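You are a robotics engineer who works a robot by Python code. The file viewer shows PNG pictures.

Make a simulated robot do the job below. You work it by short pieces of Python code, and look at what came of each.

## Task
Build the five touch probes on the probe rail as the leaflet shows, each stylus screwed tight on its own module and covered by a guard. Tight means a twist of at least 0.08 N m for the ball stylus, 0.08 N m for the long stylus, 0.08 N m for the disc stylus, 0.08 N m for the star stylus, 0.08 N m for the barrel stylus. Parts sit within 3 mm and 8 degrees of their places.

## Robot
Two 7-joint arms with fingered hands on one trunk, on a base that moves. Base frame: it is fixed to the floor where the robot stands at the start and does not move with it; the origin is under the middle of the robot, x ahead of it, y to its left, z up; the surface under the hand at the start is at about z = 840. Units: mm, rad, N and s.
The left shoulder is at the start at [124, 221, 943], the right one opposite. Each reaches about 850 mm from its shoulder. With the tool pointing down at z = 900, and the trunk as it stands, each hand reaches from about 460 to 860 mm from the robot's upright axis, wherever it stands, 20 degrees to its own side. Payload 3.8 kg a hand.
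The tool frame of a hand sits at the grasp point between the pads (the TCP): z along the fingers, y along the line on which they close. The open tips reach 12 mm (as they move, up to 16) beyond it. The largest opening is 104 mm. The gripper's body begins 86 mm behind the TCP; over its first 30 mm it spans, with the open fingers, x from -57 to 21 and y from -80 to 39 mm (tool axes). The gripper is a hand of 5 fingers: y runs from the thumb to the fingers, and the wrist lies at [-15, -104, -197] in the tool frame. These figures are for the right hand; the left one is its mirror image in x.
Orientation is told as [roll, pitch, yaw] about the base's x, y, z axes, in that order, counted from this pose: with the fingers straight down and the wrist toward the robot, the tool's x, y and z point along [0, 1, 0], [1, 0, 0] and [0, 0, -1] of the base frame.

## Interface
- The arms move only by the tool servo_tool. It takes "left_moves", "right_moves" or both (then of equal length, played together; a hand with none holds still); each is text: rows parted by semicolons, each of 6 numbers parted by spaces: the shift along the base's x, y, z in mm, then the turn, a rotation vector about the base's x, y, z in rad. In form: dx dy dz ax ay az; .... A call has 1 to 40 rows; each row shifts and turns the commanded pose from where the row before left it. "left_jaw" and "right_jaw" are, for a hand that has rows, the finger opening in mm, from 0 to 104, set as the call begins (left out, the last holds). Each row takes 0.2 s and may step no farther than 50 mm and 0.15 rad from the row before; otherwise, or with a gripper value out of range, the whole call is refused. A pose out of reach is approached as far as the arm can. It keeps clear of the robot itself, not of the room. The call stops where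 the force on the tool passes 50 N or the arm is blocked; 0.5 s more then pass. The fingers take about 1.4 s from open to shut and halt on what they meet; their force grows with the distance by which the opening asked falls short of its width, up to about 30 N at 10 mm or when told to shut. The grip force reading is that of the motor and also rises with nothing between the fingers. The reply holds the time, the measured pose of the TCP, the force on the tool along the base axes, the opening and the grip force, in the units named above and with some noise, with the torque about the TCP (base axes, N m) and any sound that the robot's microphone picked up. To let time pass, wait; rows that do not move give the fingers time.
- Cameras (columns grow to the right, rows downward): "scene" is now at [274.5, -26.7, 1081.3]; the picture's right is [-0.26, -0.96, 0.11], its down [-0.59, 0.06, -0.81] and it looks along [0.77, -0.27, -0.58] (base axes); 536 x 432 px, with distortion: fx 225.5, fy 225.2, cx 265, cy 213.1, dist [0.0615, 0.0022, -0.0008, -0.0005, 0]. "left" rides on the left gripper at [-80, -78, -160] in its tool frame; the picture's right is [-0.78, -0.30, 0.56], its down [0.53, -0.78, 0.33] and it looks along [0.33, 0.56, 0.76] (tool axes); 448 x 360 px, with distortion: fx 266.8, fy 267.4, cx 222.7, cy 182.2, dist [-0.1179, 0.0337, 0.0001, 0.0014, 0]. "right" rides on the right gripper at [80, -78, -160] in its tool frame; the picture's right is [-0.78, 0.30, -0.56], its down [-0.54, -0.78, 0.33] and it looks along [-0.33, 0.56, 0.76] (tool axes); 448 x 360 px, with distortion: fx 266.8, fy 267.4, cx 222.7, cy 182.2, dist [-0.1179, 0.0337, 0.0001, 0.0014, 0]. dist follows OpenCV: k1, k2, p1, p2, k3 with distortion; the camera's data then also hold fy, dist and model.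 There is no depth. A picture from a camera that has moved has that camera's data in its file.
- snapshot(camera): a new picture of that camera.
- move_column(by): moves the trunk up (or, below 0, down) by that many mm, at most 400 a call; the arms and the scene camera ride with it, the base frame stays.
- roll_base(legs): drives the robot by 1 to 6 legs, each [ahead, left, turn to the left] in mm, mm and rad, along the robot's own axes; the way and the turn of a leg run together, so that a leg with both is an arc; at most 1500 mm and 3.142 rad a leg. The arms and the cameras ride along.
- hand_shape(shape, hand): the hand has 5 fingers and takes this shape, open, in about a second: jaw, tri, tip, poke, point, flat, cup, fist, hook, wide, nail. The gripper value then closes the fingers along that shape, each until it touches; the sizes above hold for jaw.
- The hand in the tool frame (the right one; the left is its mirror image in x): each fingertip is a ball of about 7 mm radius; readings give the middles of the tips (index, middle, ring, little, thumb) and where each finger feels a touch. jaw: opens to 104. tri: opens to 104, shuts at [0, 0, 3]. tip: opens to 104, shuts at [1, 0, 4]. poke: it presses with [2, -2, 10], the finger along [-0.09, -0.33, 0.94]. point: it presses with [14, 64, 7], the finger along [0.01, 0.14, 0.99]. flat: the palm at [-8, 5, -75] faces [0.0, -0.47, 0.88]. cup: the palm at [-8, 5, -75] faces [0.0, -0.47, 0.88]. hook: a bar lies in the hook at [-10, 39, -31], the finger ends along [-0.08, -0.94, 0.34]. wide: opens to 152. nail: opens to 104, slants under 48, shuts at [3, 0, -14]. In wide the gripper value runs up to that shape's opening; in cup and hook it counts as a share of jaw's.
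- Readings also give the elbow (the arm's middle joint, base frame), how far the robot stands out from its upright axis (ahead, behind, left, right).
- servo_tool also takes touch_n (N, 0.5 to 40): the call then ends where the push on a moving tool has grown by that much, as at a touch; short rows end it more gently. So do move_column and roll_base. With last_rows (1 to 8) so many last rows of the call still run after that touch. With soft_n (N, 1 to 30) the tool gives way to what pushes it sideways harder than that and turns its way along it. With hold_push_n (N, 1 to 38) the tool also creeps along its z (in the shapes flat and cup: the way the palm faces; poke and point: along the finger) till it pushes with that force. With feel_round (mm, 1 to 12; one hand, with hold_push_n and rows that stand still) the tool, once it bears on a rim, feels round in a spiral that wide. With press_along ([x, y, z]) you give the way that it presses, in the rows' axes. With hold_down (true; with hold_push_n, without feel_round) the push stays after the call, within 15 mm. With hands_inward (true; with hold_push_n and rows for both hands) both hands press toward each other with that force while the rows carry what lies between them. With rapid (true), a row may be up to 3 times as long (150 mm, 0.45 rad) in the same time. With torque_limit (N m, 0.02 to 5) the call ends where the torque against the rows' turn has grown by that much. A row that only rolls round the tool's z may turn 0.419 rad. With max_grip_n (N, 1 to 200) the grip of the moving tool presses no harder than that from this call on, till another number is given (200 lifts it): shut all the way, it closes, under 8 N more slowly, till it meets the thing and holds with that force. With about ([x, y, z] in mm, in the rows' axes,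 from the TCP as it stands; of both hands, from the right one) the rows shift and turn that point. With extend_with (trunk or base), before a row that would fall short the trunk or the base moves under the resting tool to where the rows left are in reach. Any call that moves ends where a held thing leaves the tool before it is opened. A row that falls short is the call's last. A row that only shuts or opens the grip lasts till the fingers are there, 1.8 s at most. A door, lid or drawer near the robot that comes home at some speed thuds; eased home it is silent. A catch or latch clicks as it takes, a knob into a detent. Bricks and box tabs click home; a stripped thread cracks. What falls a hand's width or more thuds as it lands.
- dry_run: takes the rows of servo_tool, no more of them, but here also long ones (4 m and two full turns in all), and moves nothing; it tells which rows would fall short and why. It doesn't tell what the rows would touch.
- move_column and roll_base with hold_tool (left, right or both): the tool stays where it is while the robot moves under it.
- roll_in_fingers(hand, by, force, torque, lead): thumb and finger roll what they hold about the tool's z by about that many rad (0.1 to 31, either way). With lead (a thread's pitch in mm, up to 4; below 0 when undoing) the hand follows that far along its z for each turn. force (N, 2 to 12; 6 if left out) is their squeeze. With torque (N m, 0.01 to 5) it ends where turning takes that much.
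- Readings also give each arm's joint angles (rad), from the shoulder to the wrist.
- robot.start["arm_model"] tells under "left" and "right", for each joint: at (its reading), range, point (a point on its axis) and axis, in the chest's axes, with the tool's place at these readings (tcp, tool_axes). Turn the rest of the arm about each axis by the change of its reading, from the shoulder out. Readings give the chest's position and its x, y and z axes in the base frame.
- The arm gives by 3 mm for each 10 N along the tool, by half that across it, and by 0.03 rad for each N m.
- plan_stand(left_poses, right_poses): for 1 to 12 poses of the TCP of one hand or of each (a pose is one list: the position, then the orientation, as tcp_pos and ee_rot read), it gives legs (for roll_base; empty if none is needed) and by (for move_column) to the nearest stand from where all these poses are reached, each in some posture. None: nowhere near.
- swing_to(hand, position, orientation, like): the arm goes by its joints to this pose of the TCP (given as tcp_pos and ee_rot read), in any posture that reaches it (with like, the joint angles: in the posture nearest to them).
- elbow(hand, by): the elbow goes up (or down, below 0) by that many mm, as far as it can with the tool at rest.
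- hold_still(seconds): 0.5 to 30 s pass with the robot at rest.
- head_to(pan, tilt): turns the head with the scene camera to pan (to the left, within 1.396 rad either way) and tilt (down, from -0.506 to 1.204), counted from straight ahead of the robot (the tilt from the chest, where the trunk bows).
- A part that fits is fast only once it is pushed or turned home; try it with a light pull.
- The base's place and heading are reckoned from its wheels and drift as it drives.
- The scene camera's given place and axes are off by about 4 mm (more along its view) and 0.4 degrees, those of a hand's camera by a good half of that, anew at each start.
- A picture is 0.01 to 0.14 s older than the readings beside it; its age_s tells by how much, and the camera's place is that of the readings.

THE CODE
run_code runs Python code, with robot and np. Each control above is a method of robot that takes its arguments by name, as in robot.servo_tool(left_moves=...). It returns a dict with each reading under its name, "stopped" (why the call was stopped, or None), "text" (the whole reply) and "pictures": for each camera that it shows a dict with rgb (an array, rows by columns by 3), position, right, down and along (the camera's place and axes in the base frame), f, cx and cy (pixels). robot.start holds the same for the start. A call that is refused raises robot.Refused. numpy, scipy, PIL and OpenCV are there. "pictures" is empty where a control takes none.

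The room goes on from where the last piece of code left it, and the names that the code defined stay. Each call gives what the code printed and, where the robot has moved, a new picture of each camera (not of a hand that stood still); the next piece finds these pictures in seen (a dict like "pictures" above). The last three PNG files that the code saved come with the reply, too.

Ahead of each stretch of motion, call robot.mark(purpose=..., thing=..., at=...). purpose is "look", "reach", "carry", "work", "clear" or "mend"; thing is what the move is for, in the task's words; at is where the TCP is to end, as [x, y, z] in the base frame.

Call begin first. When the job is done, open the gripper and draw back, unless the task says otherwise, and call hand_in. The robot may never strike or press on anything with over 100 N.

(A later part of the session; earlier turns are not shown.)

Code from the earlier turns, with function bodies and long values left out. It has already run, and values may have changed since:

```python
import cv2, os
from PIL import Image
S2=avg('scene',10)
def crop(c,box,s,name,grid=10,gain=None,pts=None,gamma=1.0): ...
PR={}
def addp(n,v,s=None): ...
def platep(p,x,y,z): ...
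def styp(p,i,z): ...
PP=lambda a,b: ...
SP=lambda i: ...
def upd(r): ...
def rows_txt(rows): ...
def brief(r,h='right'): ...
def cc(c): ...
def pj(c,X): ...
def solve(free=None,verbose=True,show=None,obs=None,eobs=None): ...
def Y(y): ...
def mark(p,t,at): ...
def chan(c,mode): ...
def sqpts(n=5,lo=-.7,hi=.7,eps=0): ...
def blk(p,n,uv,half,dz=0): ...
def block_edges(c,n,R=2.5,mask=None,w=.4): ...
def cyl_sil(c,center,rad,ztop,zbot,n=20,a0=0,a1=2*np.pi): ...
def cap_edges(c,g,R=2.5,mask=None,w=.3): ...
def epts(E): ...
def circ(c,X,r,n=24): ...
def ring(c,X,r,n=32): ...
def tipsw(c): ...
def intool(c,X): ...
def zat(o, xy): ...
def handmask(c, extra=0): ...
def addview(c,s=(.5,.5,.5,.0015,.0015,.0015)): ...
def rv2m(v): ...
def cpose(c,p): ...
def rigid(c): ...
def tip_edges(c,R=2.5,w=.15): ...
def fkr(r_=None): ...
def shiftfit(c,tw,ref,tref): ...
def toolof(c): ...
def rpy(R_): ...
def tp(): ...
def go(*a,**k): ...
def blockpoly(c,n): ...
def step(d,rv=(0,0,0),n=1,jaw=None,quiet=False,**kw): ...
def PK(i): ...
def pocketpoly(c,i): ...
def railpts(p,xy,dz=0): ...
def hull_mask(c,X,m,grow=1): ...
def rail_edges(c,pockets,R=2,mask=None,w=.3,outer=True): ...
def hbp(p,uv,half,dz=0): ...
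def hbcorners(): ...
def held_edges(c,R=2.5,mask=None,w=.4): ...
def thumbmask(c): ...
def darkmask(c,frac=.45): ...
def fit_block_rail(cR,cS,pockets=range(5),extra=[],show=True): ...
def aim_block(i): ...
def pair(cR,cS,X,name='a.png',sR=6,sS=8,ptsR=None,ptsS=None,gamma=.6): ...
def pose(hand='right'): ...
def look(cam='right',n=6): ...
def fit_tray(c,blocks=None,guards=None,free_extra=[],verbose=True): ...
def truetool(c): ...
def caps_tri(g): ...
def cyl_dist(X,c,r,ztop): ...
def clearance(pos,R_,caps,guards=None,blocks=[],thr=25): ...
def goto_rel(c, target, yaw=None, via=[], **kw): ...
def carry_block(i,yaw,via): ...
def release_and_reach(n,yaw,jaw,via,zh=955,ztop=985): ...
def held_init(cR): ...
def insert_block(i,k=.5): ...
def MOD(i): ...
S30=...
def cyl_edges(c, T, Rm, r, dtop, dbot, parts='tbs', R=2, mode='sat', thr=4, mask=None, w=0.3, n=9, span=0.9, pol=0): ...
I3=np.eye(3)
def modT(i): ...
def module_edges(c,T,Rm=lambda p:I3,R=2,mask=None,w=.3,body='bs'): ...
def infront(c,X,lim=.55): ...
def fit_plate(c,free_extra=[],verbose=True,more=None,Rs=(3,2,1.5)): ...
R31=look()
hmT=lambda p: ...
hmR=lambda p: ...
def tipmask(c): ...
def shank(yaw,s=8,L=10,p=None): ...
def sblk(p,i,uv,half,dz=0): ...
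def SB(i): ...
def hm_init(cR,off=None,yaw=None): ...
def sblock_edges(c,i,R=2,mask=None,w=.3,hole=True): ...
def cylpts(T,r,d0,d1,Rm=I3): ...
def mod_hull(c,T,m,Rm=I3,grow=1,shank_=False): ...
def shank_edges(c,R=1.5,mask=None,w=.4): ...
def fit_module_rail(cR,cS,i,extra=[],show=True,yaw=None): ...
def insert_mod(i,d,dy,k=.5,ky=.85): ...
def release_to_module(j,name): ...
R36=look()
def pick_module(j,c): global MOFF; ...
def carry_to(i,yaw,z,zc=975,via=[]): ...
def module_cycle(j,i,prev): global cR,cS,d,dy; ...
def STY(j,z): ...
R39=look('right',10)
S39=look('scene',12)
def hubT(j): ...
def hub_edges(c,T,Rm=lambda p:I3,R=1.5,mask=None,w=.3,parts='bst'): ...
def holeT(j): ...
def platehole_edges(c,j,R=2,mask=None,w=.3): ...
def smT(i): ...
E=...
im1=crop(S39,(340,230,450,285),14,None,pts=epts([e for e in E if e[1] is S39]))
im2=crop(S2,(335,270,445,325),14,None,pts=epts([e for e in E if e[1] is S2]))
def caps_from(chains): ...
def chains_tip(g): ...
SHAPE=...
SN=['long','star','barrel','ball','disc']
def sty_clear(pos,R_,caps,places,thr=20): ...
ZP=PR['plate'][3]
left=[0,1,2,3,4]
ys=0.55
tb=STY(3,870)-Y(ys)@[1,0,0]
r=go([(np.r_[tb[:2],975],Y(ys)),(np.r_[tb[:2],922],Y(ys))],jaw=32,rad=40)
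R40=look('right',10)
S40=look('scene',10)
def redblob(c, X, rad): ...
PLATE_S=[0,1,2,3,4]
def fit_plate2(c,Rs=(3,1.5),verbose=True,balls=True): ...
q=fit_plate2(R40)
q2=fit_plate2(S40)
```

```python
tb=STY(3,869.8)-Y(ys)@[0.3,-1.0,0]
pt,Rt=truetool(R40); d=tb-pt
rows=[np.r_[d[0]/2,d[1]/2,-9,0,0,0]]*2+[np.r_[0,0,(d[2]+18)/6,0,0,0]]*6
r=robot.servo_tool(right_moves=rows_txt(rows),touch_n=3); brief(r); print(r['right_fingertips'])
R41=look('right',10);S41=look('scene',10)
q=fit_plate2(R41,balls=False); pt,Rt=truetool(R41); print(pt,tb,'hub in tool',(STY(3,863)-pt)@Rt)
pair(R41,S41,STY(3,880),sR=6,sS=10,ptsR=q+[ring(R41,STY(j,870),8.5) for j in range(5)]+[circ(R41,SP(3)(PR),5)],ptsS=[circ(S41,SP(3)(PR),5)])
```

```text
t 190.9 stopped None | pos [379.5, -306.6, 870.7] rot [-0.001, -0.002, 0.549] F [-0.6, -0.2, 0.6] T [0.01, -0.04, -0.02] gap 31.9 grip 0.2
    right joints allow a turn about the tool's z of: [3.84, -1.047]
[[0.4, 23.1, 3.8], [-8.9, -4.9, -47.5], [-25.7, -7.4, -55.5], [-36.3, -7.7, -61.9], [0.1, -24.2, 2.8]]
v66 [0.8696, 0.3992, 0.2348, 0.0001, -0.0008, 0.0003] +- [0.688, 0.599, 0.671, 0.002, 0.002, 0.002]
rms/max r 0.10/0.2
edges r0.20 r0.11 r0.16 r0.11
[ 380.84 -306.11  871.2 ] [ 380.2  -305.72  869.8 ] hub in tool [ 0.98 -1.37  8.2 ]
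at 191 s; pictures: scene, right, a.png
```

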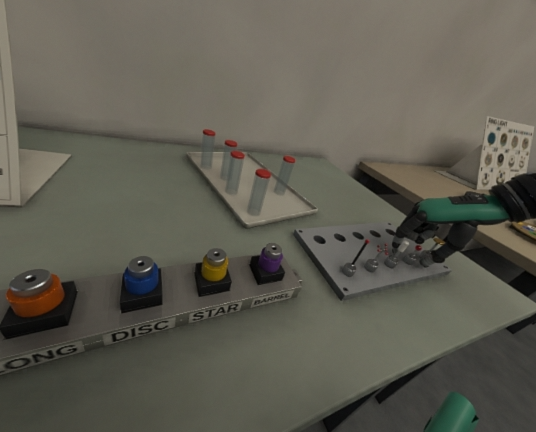

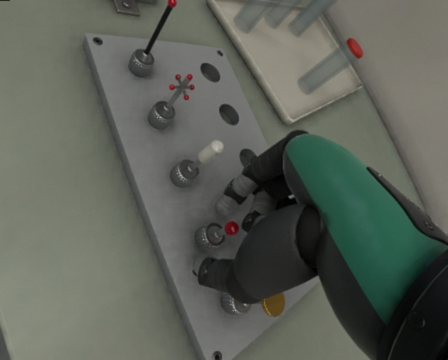

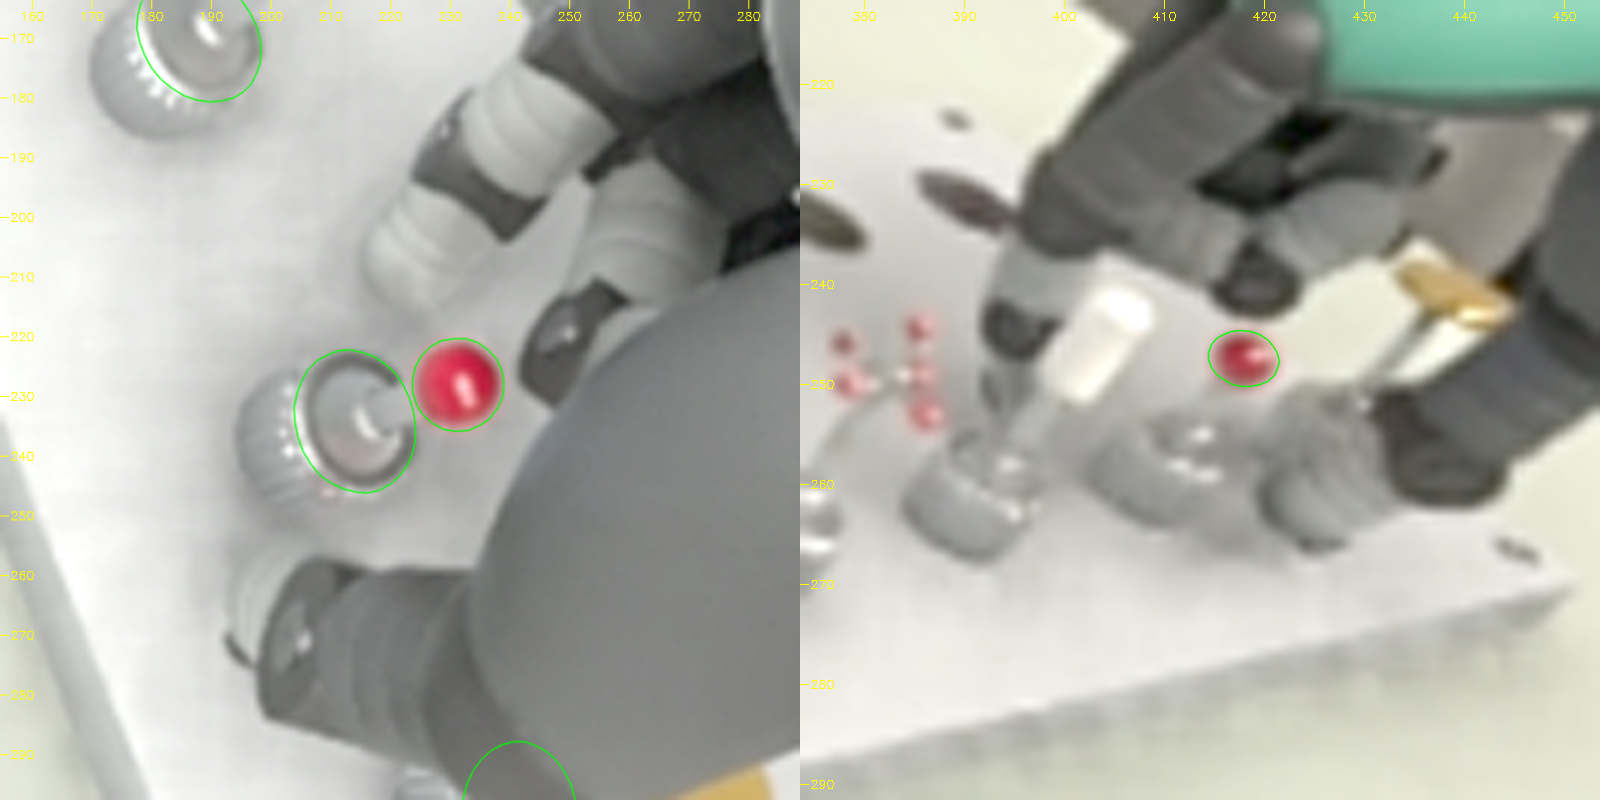

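```python
r=step(Rt@[0.7,-0.9,1.9])
r=step([0,0,0],jaw=0,max_grip_n=12,quiet=True); print(r['right_fingertips'])
R42=look('right',8)
mark('carry','ball stylus to the green module',np.r_[SB(0)[:2],925])
r=robot.servo_tool(right_moves=rows_txt([[0,0,4,0,0,0]]*5),touch_n=5); brief(r); tp()
R43=look('right',10);S43=look('scene',12)
pair(R43,S43,STY(3,885),sR=8,sS=12)
```

```text
t 191.3 stopped None | pos [378.9, -307.0, 870.6] rot [-0.001, -0.002, 0.549] F [0.7, -0.3, 0.0] T [-0.02, 0.03, 0.02] gap 31.9 grip 0.1
    right joints allow a turn about the tool's z of: [3.84, -1.047]
    true tool [ 379.  -306.6  869.8] [-0.002, -0.002, 0.549]
t 193.0 stopped None | pos [379.5, -305.4, 868.6] rot [-0.001, -0.002, 0.549] F [-0.9, 0.1, -0.6] T [0.03, 0.03, 0.0] gap 12.8 grip 12.1
    right_mean force: [-0.44, -0.22, -0.04]
    right_touch: [[-0.3, 10.2, 4.2], -, -, -, [-0.6, -8.8, 2.6]]
    right joints allow a turn about the tool's z of: [3.84, -1.047]
[[0.3, 14.4, 4.2], [-8.2, -3.4, -51.4], [-25.2, -7.1, -60.0], [-36.1, -8.0, -65.9], [-0.7, -13.5, 2.5]]
t 194.5 stopped None | pos [380.5, -305.9, 888.8] rot [-0.001, -0.002, 0.549] F [1.0, 0.1, 0.2] T [0.03, -0.05, -0.02] gap 13.3 grip 11.8
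    right_touch: [[1.7, 8.6, 4.1], -, -, -, [0.0, -8.2, 2.7]]
    right joints allow a turn about the tool's z of: [3.84, -1.047]
    true tool [ 379.8 -306.8  888.8] [-0.001, -0.002, 0.549]
at 194 s; pictures: scene, right, a.png
```

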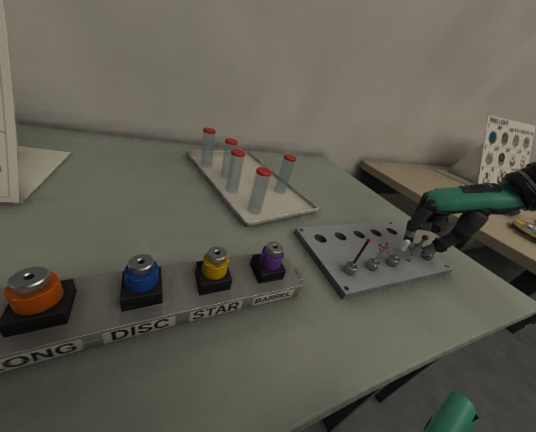

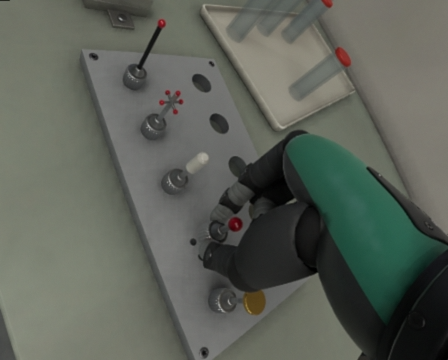

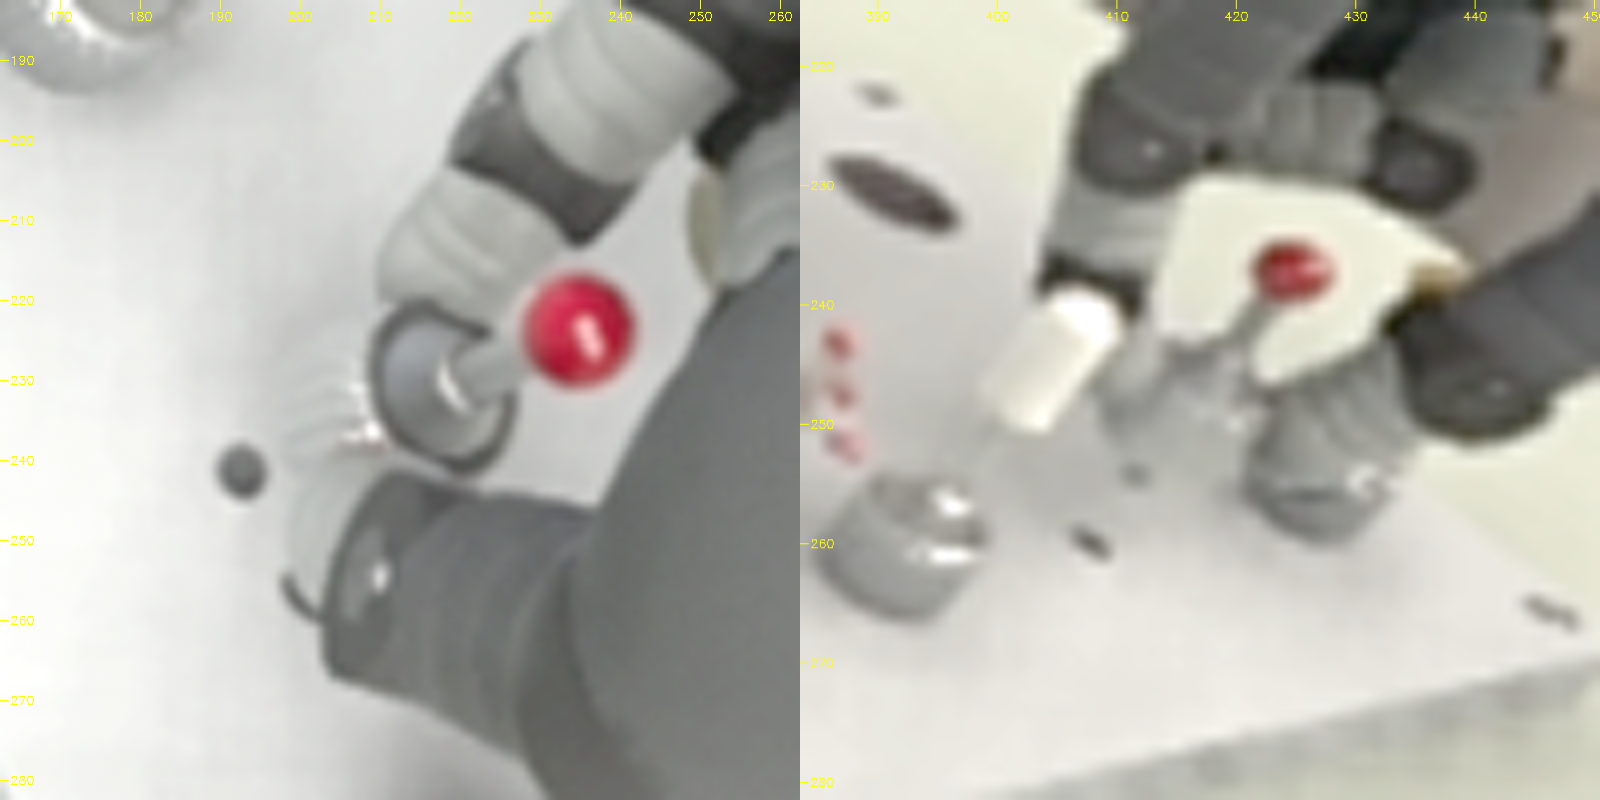

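```python
PLATE_S.remove(3)
def SM(i): return smT(i)(PR)
p_,R_=pose(); yw=1.3
t=SM(0)[:2]-[1.2,0]
r=go([(np.r_[p_[:2],985],R_),([470,-60,990],None),(np.r_[t,985],Y(yw)),(np.r_[t,939],Y(yw))],rad=40,rstep=.14)
r=robot.head_to(pan=-0.05,tilt=0.3); upd(r)
R44=look('right',10);S44=look('scene',14)
pair(R44,S44,SM(0)+[0,0,20],sR=7,sS=11)
```

```text
t 198.9 stopped None | pos [499.7, 267.9, 938.7] rot [-0.001, -0.002, 1.299] F [0.1, 0.7, -0.4] T [0.01, -0.04, 0.04] gap 12.7 grip 5.5
    right_touch: [[0.0, 9.8, 3.2], -, -, -, [0.2, -7.7, 2.5]]
    right joints allow a turn about the tool's z of: [2.618, -1.92]
    elbow [423.5, -144.2, 1035.6] q [2.293, 0.511, -1.33, 1.88, 1.861, -1.208, 0.164]
    true tool [500.  267.3 939.3] [-0.002, -0.002, 1.299]
at 200 s; pictures: scene, right, a.png
```

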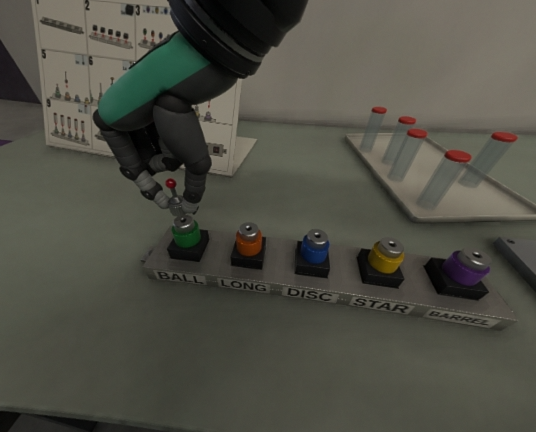

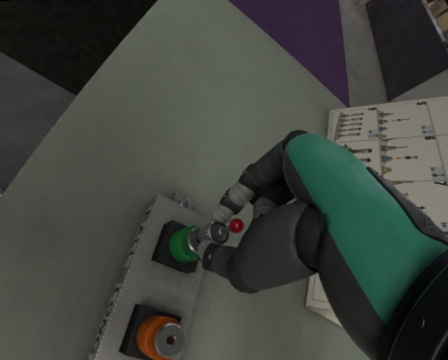

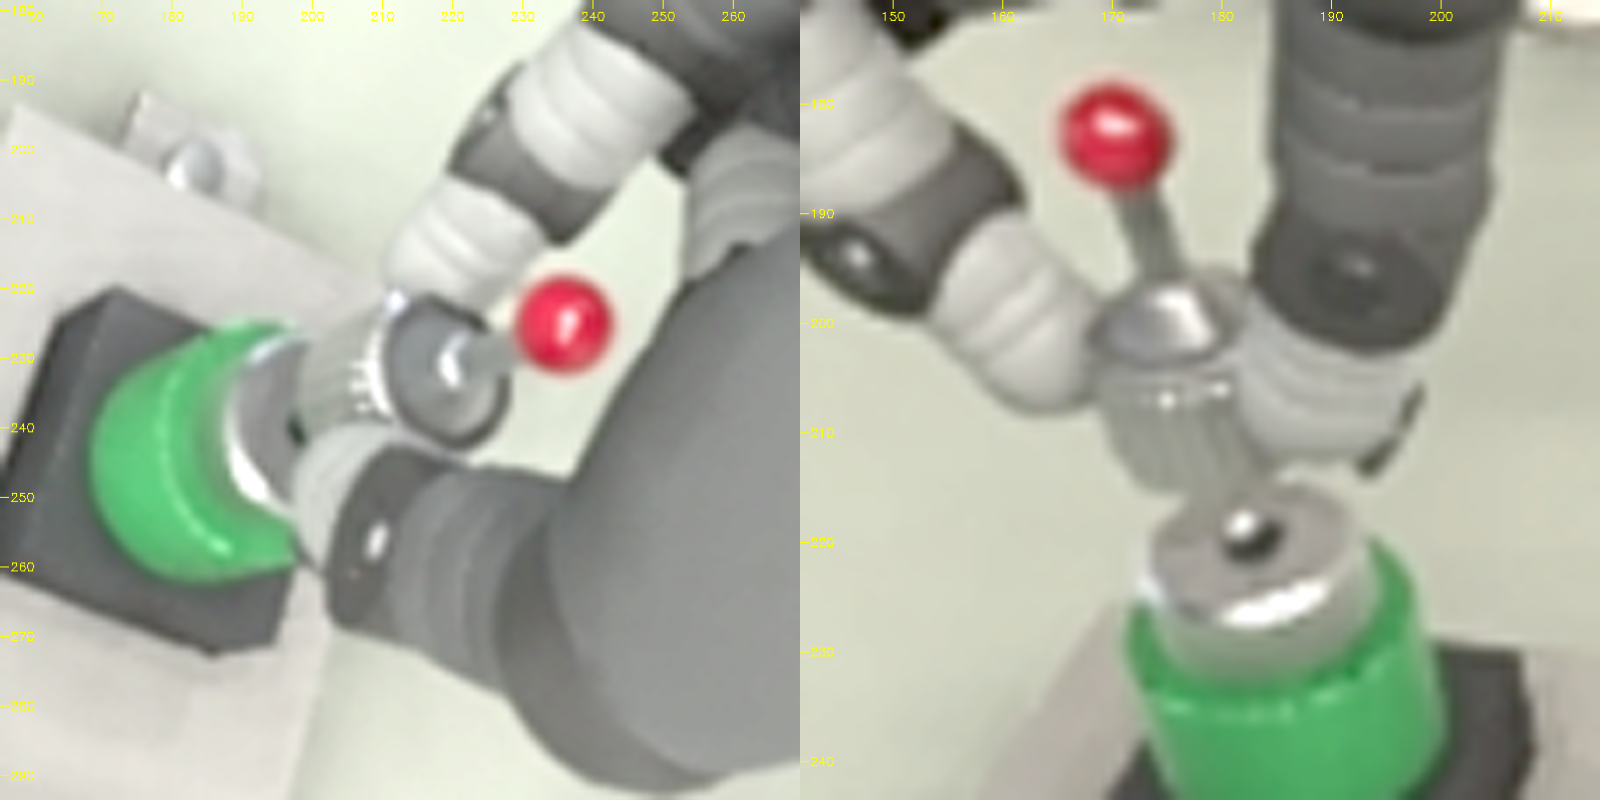

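```python
hsT=lambda p:p['hs'][:3]; hsR=lambda p:rv2m(np.r_[p['hs'][3:5],0])
TIPH={j:PR['zs'][j]-ZP-PR['hub'][1] for j in range(5)}; print(TIPH,PR['hub'])
TIPR={0:2.8,1:2.2,3:5}
def chain_mask(c,chains,extra=0,names=None):
    p_,R_=c['tool']; m=np.ones(c['rgb'].shape[:2],np.uint8)
    for nm,ch in chains:
        if names and nm not in names: continue
        for (a,ra_),(b,rb_) in zip(ch[:-1],ch[1:]):
            A,B_=p_+R_@np.array(a,float),p_+R_@np.array(b,float)
            if min((A-c['position'])@c['along'],(B_-c['position'])@c['along'])<40: continue
            q=np.vstack([circ(c,A,ra_+extra),circ(c,B_,rb_+extra)])
            cv2.fillConvexPoly(m,cv2.convexHull(np.clip(q,-2000,2000).astype(np.int32)),0)
    return m
SOFF=np.array([0,0,-1.])
def rail_scene_edges(c,i,m,R_):
    E=[]; mb=m.copy()
    for k in range(5): mb=mod_hull(c,SM(k),mb)
    for k in range(5):
        if infront(c,SB(k)) and abs(k-i)<=2:
            E+=sblock_edges(c,k,R=min(R_,2),mask=mb,w=.2 if k==i else .12,hole=False)
            E+=module_edges(c,smT(k),R=min(R_,2),mask=m,w=.3 if k==i else .15)
    return E
STUD=6.
def fit_stylus_rail(cR,cS,i,j,chains,show=True,more=None,extra=[]):
    addview(cR,(1.5,1.5,1.5,.002,.002,.002)); addview(cS,(.7,.7,.7,.002,.002,.002))
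    p_,R_=cR['tool']; addp('hs',np.r_[p_+R_@SOFF+[1.2,0,0],0,0],[3,3,2,.06,.06])
    for it,R_ in enumerate((3,2,1.5)):
        E=[];Eb=[];O=[]
        for c in (cR,cS):
            hm_=chain_mask(c,chains,1); m=hull_mask(c,cylpts(hsT(PR),8.5,0,14.7,hsR(PR)),hm_,1); m=hull_mask(c,cylpts(hsT(PR),3,14,21,hsR(PR)),m,1)
            E+=rail_scene_edges(c,i,m,R_)
            if it>0: Eb+=hub_edges(c,hsT,hsR,R=R_,mask=chain_mask(c,chains,0,('thumb','index') if c is cS else ('thumb',)),w=.25)
            if j in TIPR:
                f=lambda p:hsT(p)+hsR(p)[:,2]*TIPH[j]; o=redblob(c,f(PR),TIPR[j])
                if o: O.append((f,o,1.))
            if more: Eb+=more(c,R_,it)
        solve(free=[cR['vp'],cS['vp'],'hs','sm%d'%i]+extra,obs=O,eobs=E+Eb,verbose=R_==1.5,show=[cR['vp'],'hs','sm%d'%i]+extra)
    tipw=hsT(PR)-hsR(PR)[:,2]*(PR['hub'][1]+STUD)
    def pts(c): return epts([e for e in E+Eb if e[1] is c])+[np.array(o[1][1:]) for o in O if o[1][0] is c]+[pj(c,[tipw,hsT(PR)+hsR(PR)[:,2]*TIPH[j]]),ring(c,SM(i),2.8),ring(c,tipw,2.5)]
    if show: pair(cR,cS,SM(i)+[0,0,20],sR=7,sS=10,ptsR=pts(cR),ptsS=pts(cS))
    d=SM(i)-tipw; pt,Rt=truetool(cR); print('to go',d,'tilt',PR['hs'][3:].round(3).tolist(),'hub top in tool',(hsT(PR)-pt)@Rt); return d
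d=fit_stylus_rail(R44,S44,0,3,chains_tip(13))
```

```text
{0: np.float64(53.120026415992456), 1: np.float64(39.744532897070584), 2: np.float64(38.49583659374626), 3: np.float64(20.289514853547402), 4: np.float64(30.751272015066533)} [ 8.35 14.7 ]
v67 [1.2371, -0.5191, -0.03, -0.0006, -0.0006, 0.0005] +- [0.555, 0.47, 0.864, 0.002, 0.002, 0.002]
hs [502.5144, 267.4376, 939.9268, -0.0148, -0.0007] +- [0.79, 0.527, 0.856, 0.013, 0.015]
sm0 [0.3204, -0.0689, 0.2314] +- [0.315, 0.262, 0.44]
rms/max r 0.02/0.0 | s 0.06/0.1
edges r0.25 r0.70 r0.15 r0.46 r0.73 r0.53 r0.53 r0.45 r0.51 s0.64 s0.20 s0.41 s0.44 s0.51 s0.72 s0.38 s0.17 s0.26 s0.38 s0.85 s0.29 s0.91 s0.82 s0.39 r0.41 r0.52 r0.80 s0.23 s0.81 s0.24
to go [  1.31  -0.04 -10.12] tilt [-0.015, -0.001] hub top in tool [-0.68  0.78 -1.17]
at 200 s; pictures: a.png
```

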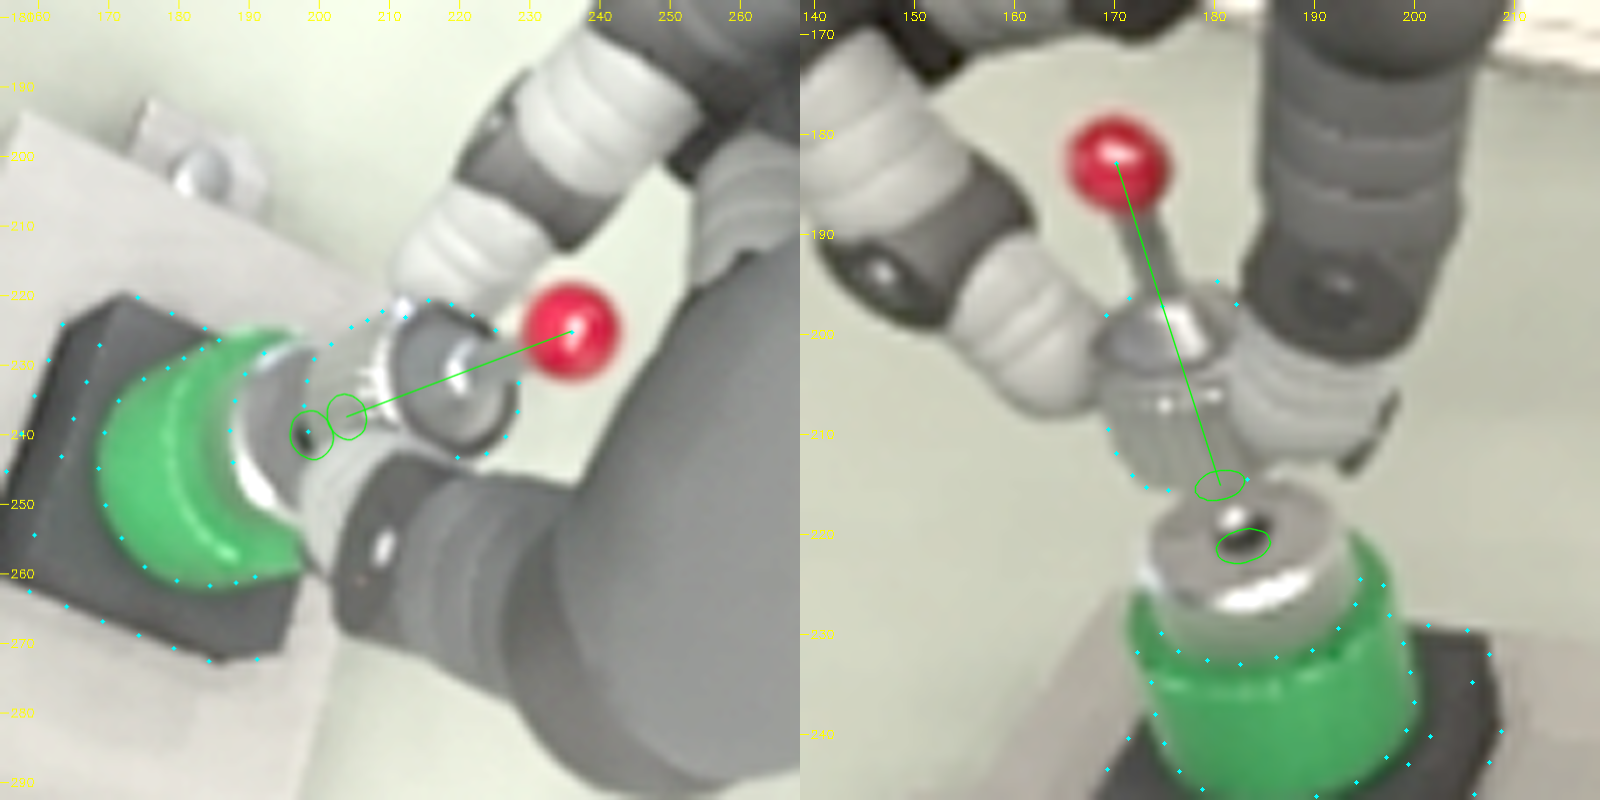

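```python
for i in range(5): addp('sm%d'%i,[0,0,1.2],[.4,.4,.4])
d=fit_stylus_rail(R44,S44,0,3,chains_tip(13),show=False)
z0=pose()[0][2]; zh0=PR['hs'][2]-PR['hub'][1]-SM(0)[2]
rows=[np.r_[d[0]/2,d[1]/2,-2,0,0,0]]*2+[np.r_[0,0,-1.8,0,0,0]]*8
r=robot.servo_tool(right_moves=rows_txt(rows),touch_n=2.5); brief(r); p_,_=tp(); print('hub underside over module: before %.1f now %.1f'%(zh0,zh0-(z0-p_[2])))
R45=look('right',10);S45=look('scene',14)
d=fit_stylus_rail(R45,S45,0,3,chains_tip(13)); print(PR['hs'][2]-PR['hub'][1]-SM(0)[2])
```

```text
v67 [1.3468, -0.5454, 0.4175, -0.0006, -0.0005, 0.0006] +- [0.554, 0.471, 0.868, 0.002, 0.002, 0.002]
hs [502.7737, 267.5116, 940.0617, -0.0163, 0.0031] +- [0.785, 0.528, 0.848, 0.013, 0.015]
sm0 [0.1943, -0.1817, 1.1927] +- [0.294, 0.264, 0.359]
rms/max r 0.02/0.0 | s 0.05/0.1
edges r0.22 r0.63 r0.15 r0.58 r0.72 r0.65 r0.53 r0.32 r0.72 s0.51 s0.30 s0.28 s0.45 s0.66 s0.68 s0.40 s0.16 s0.23 s0.69 s0.86 s0.30 s0.62 s0.71 s0.30 r0.37 r0.55 r0.78 s0.28 s1.06 s0.23
to go [ 1.   -0.19 -9.29] tilt [-0.016, 0.003] hub top in tool [-0.81  0.92 -0.86]
t 202.5 stopped stopped in row 9 (right hand): the force on the tool changed by as much as was asked; the commanded pose now lies on the row's line, as far along as the tool got | pos [503.4, 267.7, 928.3] rot [0.001, -0.002, 1.299] F [-0.4, -0.4, -1.1] T [0.03, -0.03, -0.03] gap 15.3 grip 7.0
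    right_touch: [[-0.3, 9.4, 3.7], -, -, -, [-0.5, -7.9, 3.4]]
    right joints allow a turn about the tool's z of: [2.618, -2.094]
    stopped in row 9 (right hand): the force on the tool changed by as much as was asked; the commanded pose now lies on the row's line, as far along as the tool got
    true tool [503.3 267.  927.8] [-0.0, -0.001, 1.299]
hub underside over module: before 15.3 now 4.4
v69 [0.236, -0.4635, -0.3284, -0.0005, -0.0, 0.0007] +- [0.538, 0.459, 0.856, 0.002, 0.002, 0.002]
hs [504.2021, 267.199, 928.6684, 0.0115, -0.0023] +- [0.802, 0.543, 0.913, 0.014, 0.015]
sm0 [0.2178, -0.3476, 1.2092] +- [0.292, 0.273, 0.358]
rms/max r 0.02/0.0 | s 0.07/0.1
edges r0.35 r0.55 r0.08 r0.65 r0.64 r0.53 r0.44 r0.39 r0.72 s0.43 s0.35 s0.36 s0.45 s0.66 s0.63 s0.44 s0.22 s0.25 s0.74 s0.77 s0.32 s0.56 s0.66 s0.32 r0.40 r0.45 r1.43 s1.08 s1.01 s0.44
to go [-0.51 -0.62  2.12] tilt [0.011, -0.002] hub top in tool [-0.46  0.8  -1.19]
3.878855313848476
at 202 s; pictures: scene, right, a.png
```

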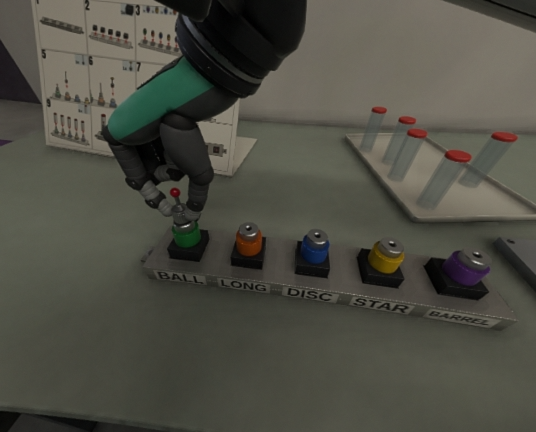

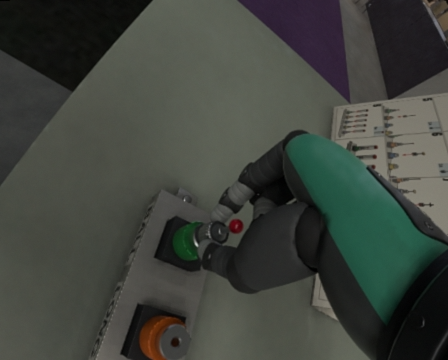

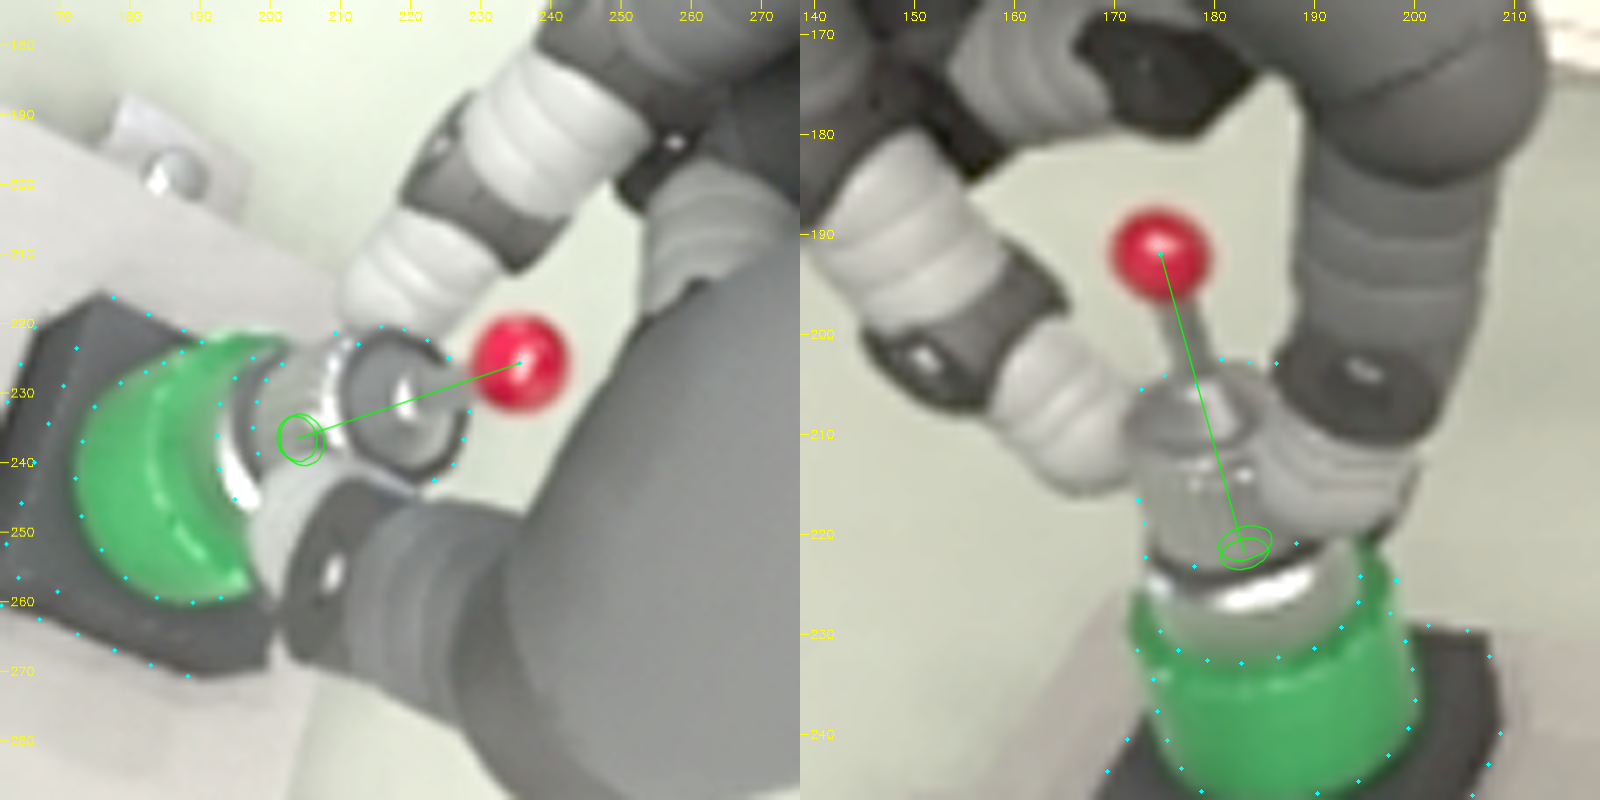

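```python
mark('work','ball stylus: start it in the thread',np.r_[SM(0)[:2],927])
r=robot.servo_tool(right_moves=rows_txt([[0]*6]*3),hold_push_n=4,feel_round=2); brief(r); tp(); print(r['right_fingertips'])
R46=look('right',10);S46=look('scene',14)
d=fit_stylus_rail(R46,S46,0,3,chains_tip(13)); print(PR['hs'][2]-PR['hub'][1]-SM(0)[2])
```

```text
t 219.6 stopped None | pos [502.2, 266.6, 924.8] rot [0.001, -0.002, 1.299] F [-1.3, 0.7, 1.9] T [0.04, 0.01, 0.03] gap 14.5 grip 5.0
    right_mean force: [-0.58, 0.39, 2.56]
    right_touch: [[-0.4, 8.5, 2.8], -, -, -, [-0.3, -8.0, 3.0]]
    right joints allow a turn about the tool's z of: [2.618, -2.094]
    the right tool went since the first touch: [0.8, -0.1, -1.0]
    true tool [503.1 266.4 925.4] [0.001, -0.002, 1.299]
[[1.2, 13.5, 2.6], [-7.9, -2.0, -57.2], [-26.1, -3.4, -65.6], [-37.4, -5.2, -71.6], [1.0, -12.9, 3.4]]
v71 [1.0548, -0.0601, -0.0157, -0.0007, -0.0004, 0.0014] +- [0.544, 0.461, 0.856, 0.002, 0.002, 0.002]
hs [506.3557, 266.7894, 928.4522, 0.0312, 0.0341] +- [0.858, 0.555, 0.949, 0.013, 0.015]
sm0 [0.7126, -0.3748, 1.4016] +- [0.348, 0.284, 0.381]
rms/max r 0.02/0.0 | s 0.03/0.0
edges r0.29 r1.20 r0.60 r0.19 r0.85 r0.56 r0.76 r0.47 r0.30 r0.96 s0.77 s0.24 s0.28 s0.66 s0.44 s0.70 s0.39 s0.42 s0.27 s0.84 s0.66 s0.33 s0.41 s0.63 s0.41 r0.74 r0.67 r0.88 s0.89 s0.82
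to go [-1.42 -0.64  2.51] tilt [0.031, 0.034] hub top in tool [-1.97  1.02 -3.05]
3.470301721939677
at 220 s; pictures: scene, a.png
```

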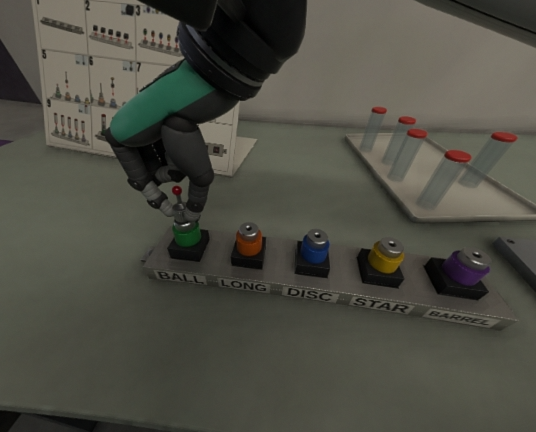

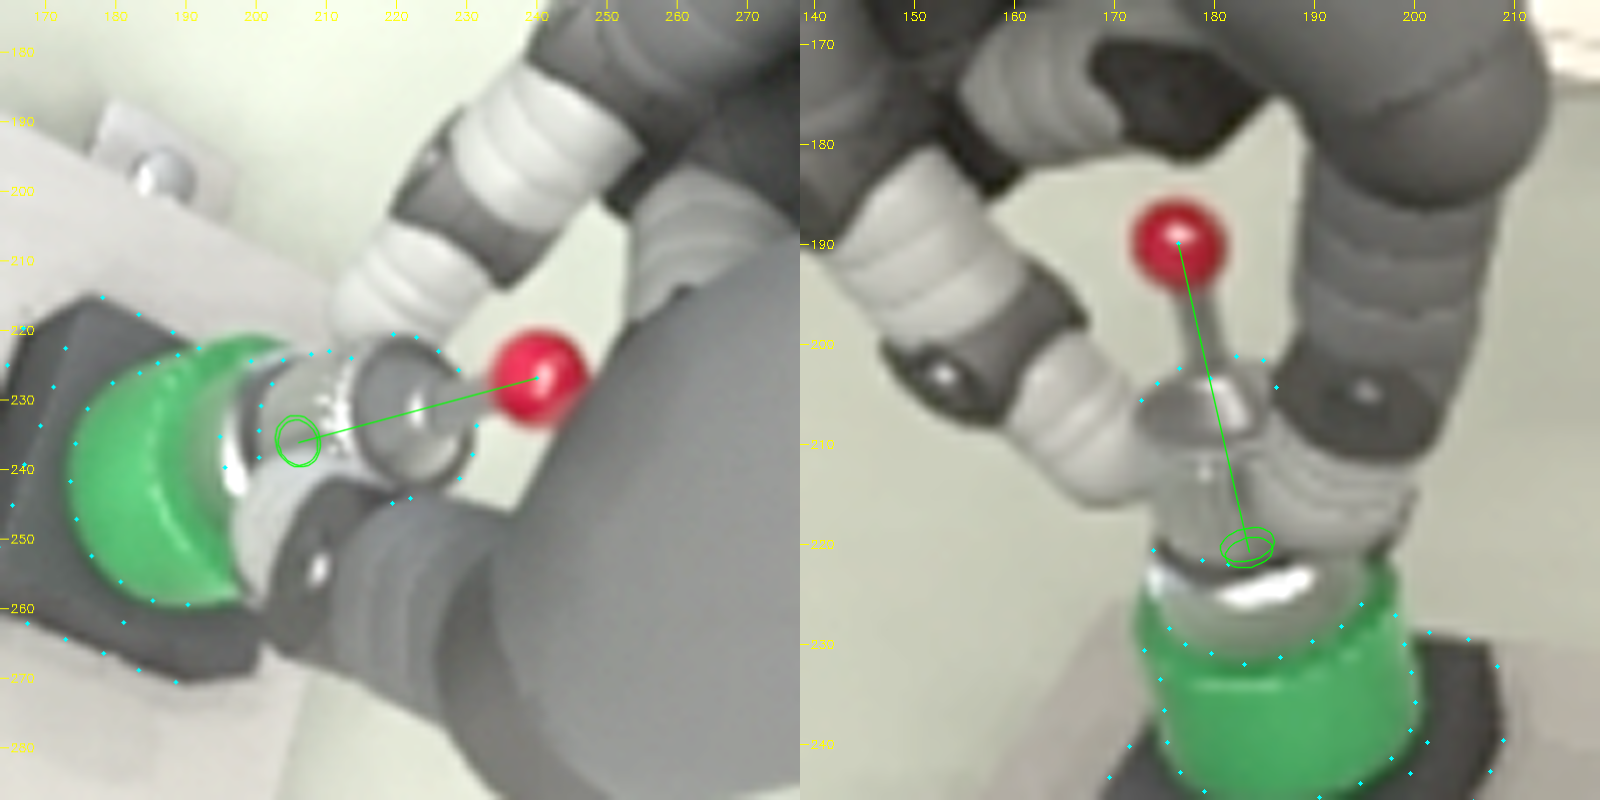

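```python
r=step([-1.0,0.4,0.8])
mark('work','ball stylus: screw it in',np.r_[SM(0)[:2],925])
r=robot.roll_in_fingers(hand='right',by=6.28,force=6,torque=0.11,lead=1.0); upd(r); print(r['text'])
R47=look('right',10);S47=look('scene',14)
SOFF=np.array([0,0,-2.])
d=fit_stylus_rail(R47,S47,0,3,chains_tip(20)); print(PR['hs'][2]-PR['hub'][1]-SM(0)[2])
```

```text
t 220.2 stopped None | pos [501.8, 267.0, 925.5] rot [0.001, -0.002, 1.299] F [0.1, -0.5, -0.3] T [-0.01, 0.0, 0.0] gap 15.0 grip 5.5
    right_touch: [[-1.2, 9.2, 3.0], -, -, -, [-0.9, -7.1, 3.0]]
    right joints allow a turn about the tool's z of: [2.618, -2.094]
    true tool [502.3 266.4 926.3] [0.0, -0.002, 1.298]
time: 238.8
left_tcp_pos: [615.0, 702.6, 1083.5]
left_ee_rot: [0.003, -0.369, 0.156]
left_ft_force: [-0.1, 0.1, -0.4]
left_ft_torque: [0.0, -0.03, 0.0]
left_finger_gap: 103.7
left_grasp_force: 0.0
left_shape: jaw
left_fingertips: [[-6.3, 58.0, 3.4], [11.3, 59.0, 4.2], [28.1, 59.3, 0.4], [43.0, 57.2, -19.0], [0.0, -58.9, 2.1]]
left_joint angles: [2.187, 1.407, -0.902, 1.555, 1.321, -1.457, 0.209]
left_elbow: [233.9, 696.6, 980.3]
right_tcp_pos: [502.5, 266.7, 924.5]
right_ee_rot: [0.001, -0.002, 1.299]
right_ft_force: [-0.1, 0.3, -0.3]
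right_ft_torque: [0.0, -0.01, 0.0]
right_finger_gap: 21.5
right_grasp_force: 0.1
right_shape: tip
right_fingertips: [[4.9, 17.0, 4.1], [-8.6, -3.0, -50.5], [-24.9, -5.0, -59.7], [-35.4, -7.2, -65.9], [-4.2, -18.3, 3.2]]
right_joint angles: [2.238, 0.511, -1.312, 1.899, 1.81, -1.211, 0.173]
right_elbow: [428.9, -144.9, 1021.9]
trunk travel left (down, up): [-58.0, 398.0]
robot x, y, heading: [47.1, 189.1, 0.002]
stands out: [636.0, 356.0, 569.0, 403.0]
chest position: [133.9, 192.4, 963.3]
chest axes: [[0.9164, 0.0024, -0.4003], [-0.0027, 1.0, -0.0001], [0.4003, 0.0012, 0.9164]]
head pan, tilt: [-0.052, 0.3]
fingers rolled: 6.353
strokes: 9
v73 [1.9937, 0.5467, -0.8465, -0.0005, -0.0006, 0.0005] +- [0.551, 0.452, 0.865, 0.002, 0.002, 0.002]
hs [502.296, 266.7598, 928.1028, -0.0079, 0.0074] +- [0.796, 0.511, 0.911, 0.012, 0.015]
sm0 [-0.1302, 0.1053, 1.1405] +- [0.287, 0.268, 0.358]
rms/max r 0.03/0.0 | s 0.07/0.1
edges r0.41 r0.39 r0.40 r0.47 r0.52 r0.53 r0.52 r0.43 r0.77 s0.78 s0.34 s0.29 s0.54 s0.41 s0.70 s0.36 s0.17 s0.41 s0.49 s0.89 s0.40 s0.81 s0.82 s0.32 r1.08 r1.03 r1.02 s1.26 s0.79 s0.76
to go [1.25 0.67 2.62] tilt [-0.008, 0.007] hub top in tool [ 1.9  -0.6  -4.09]
3.382075805266595
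at 239 s; pictures: scene, right, a.png
```

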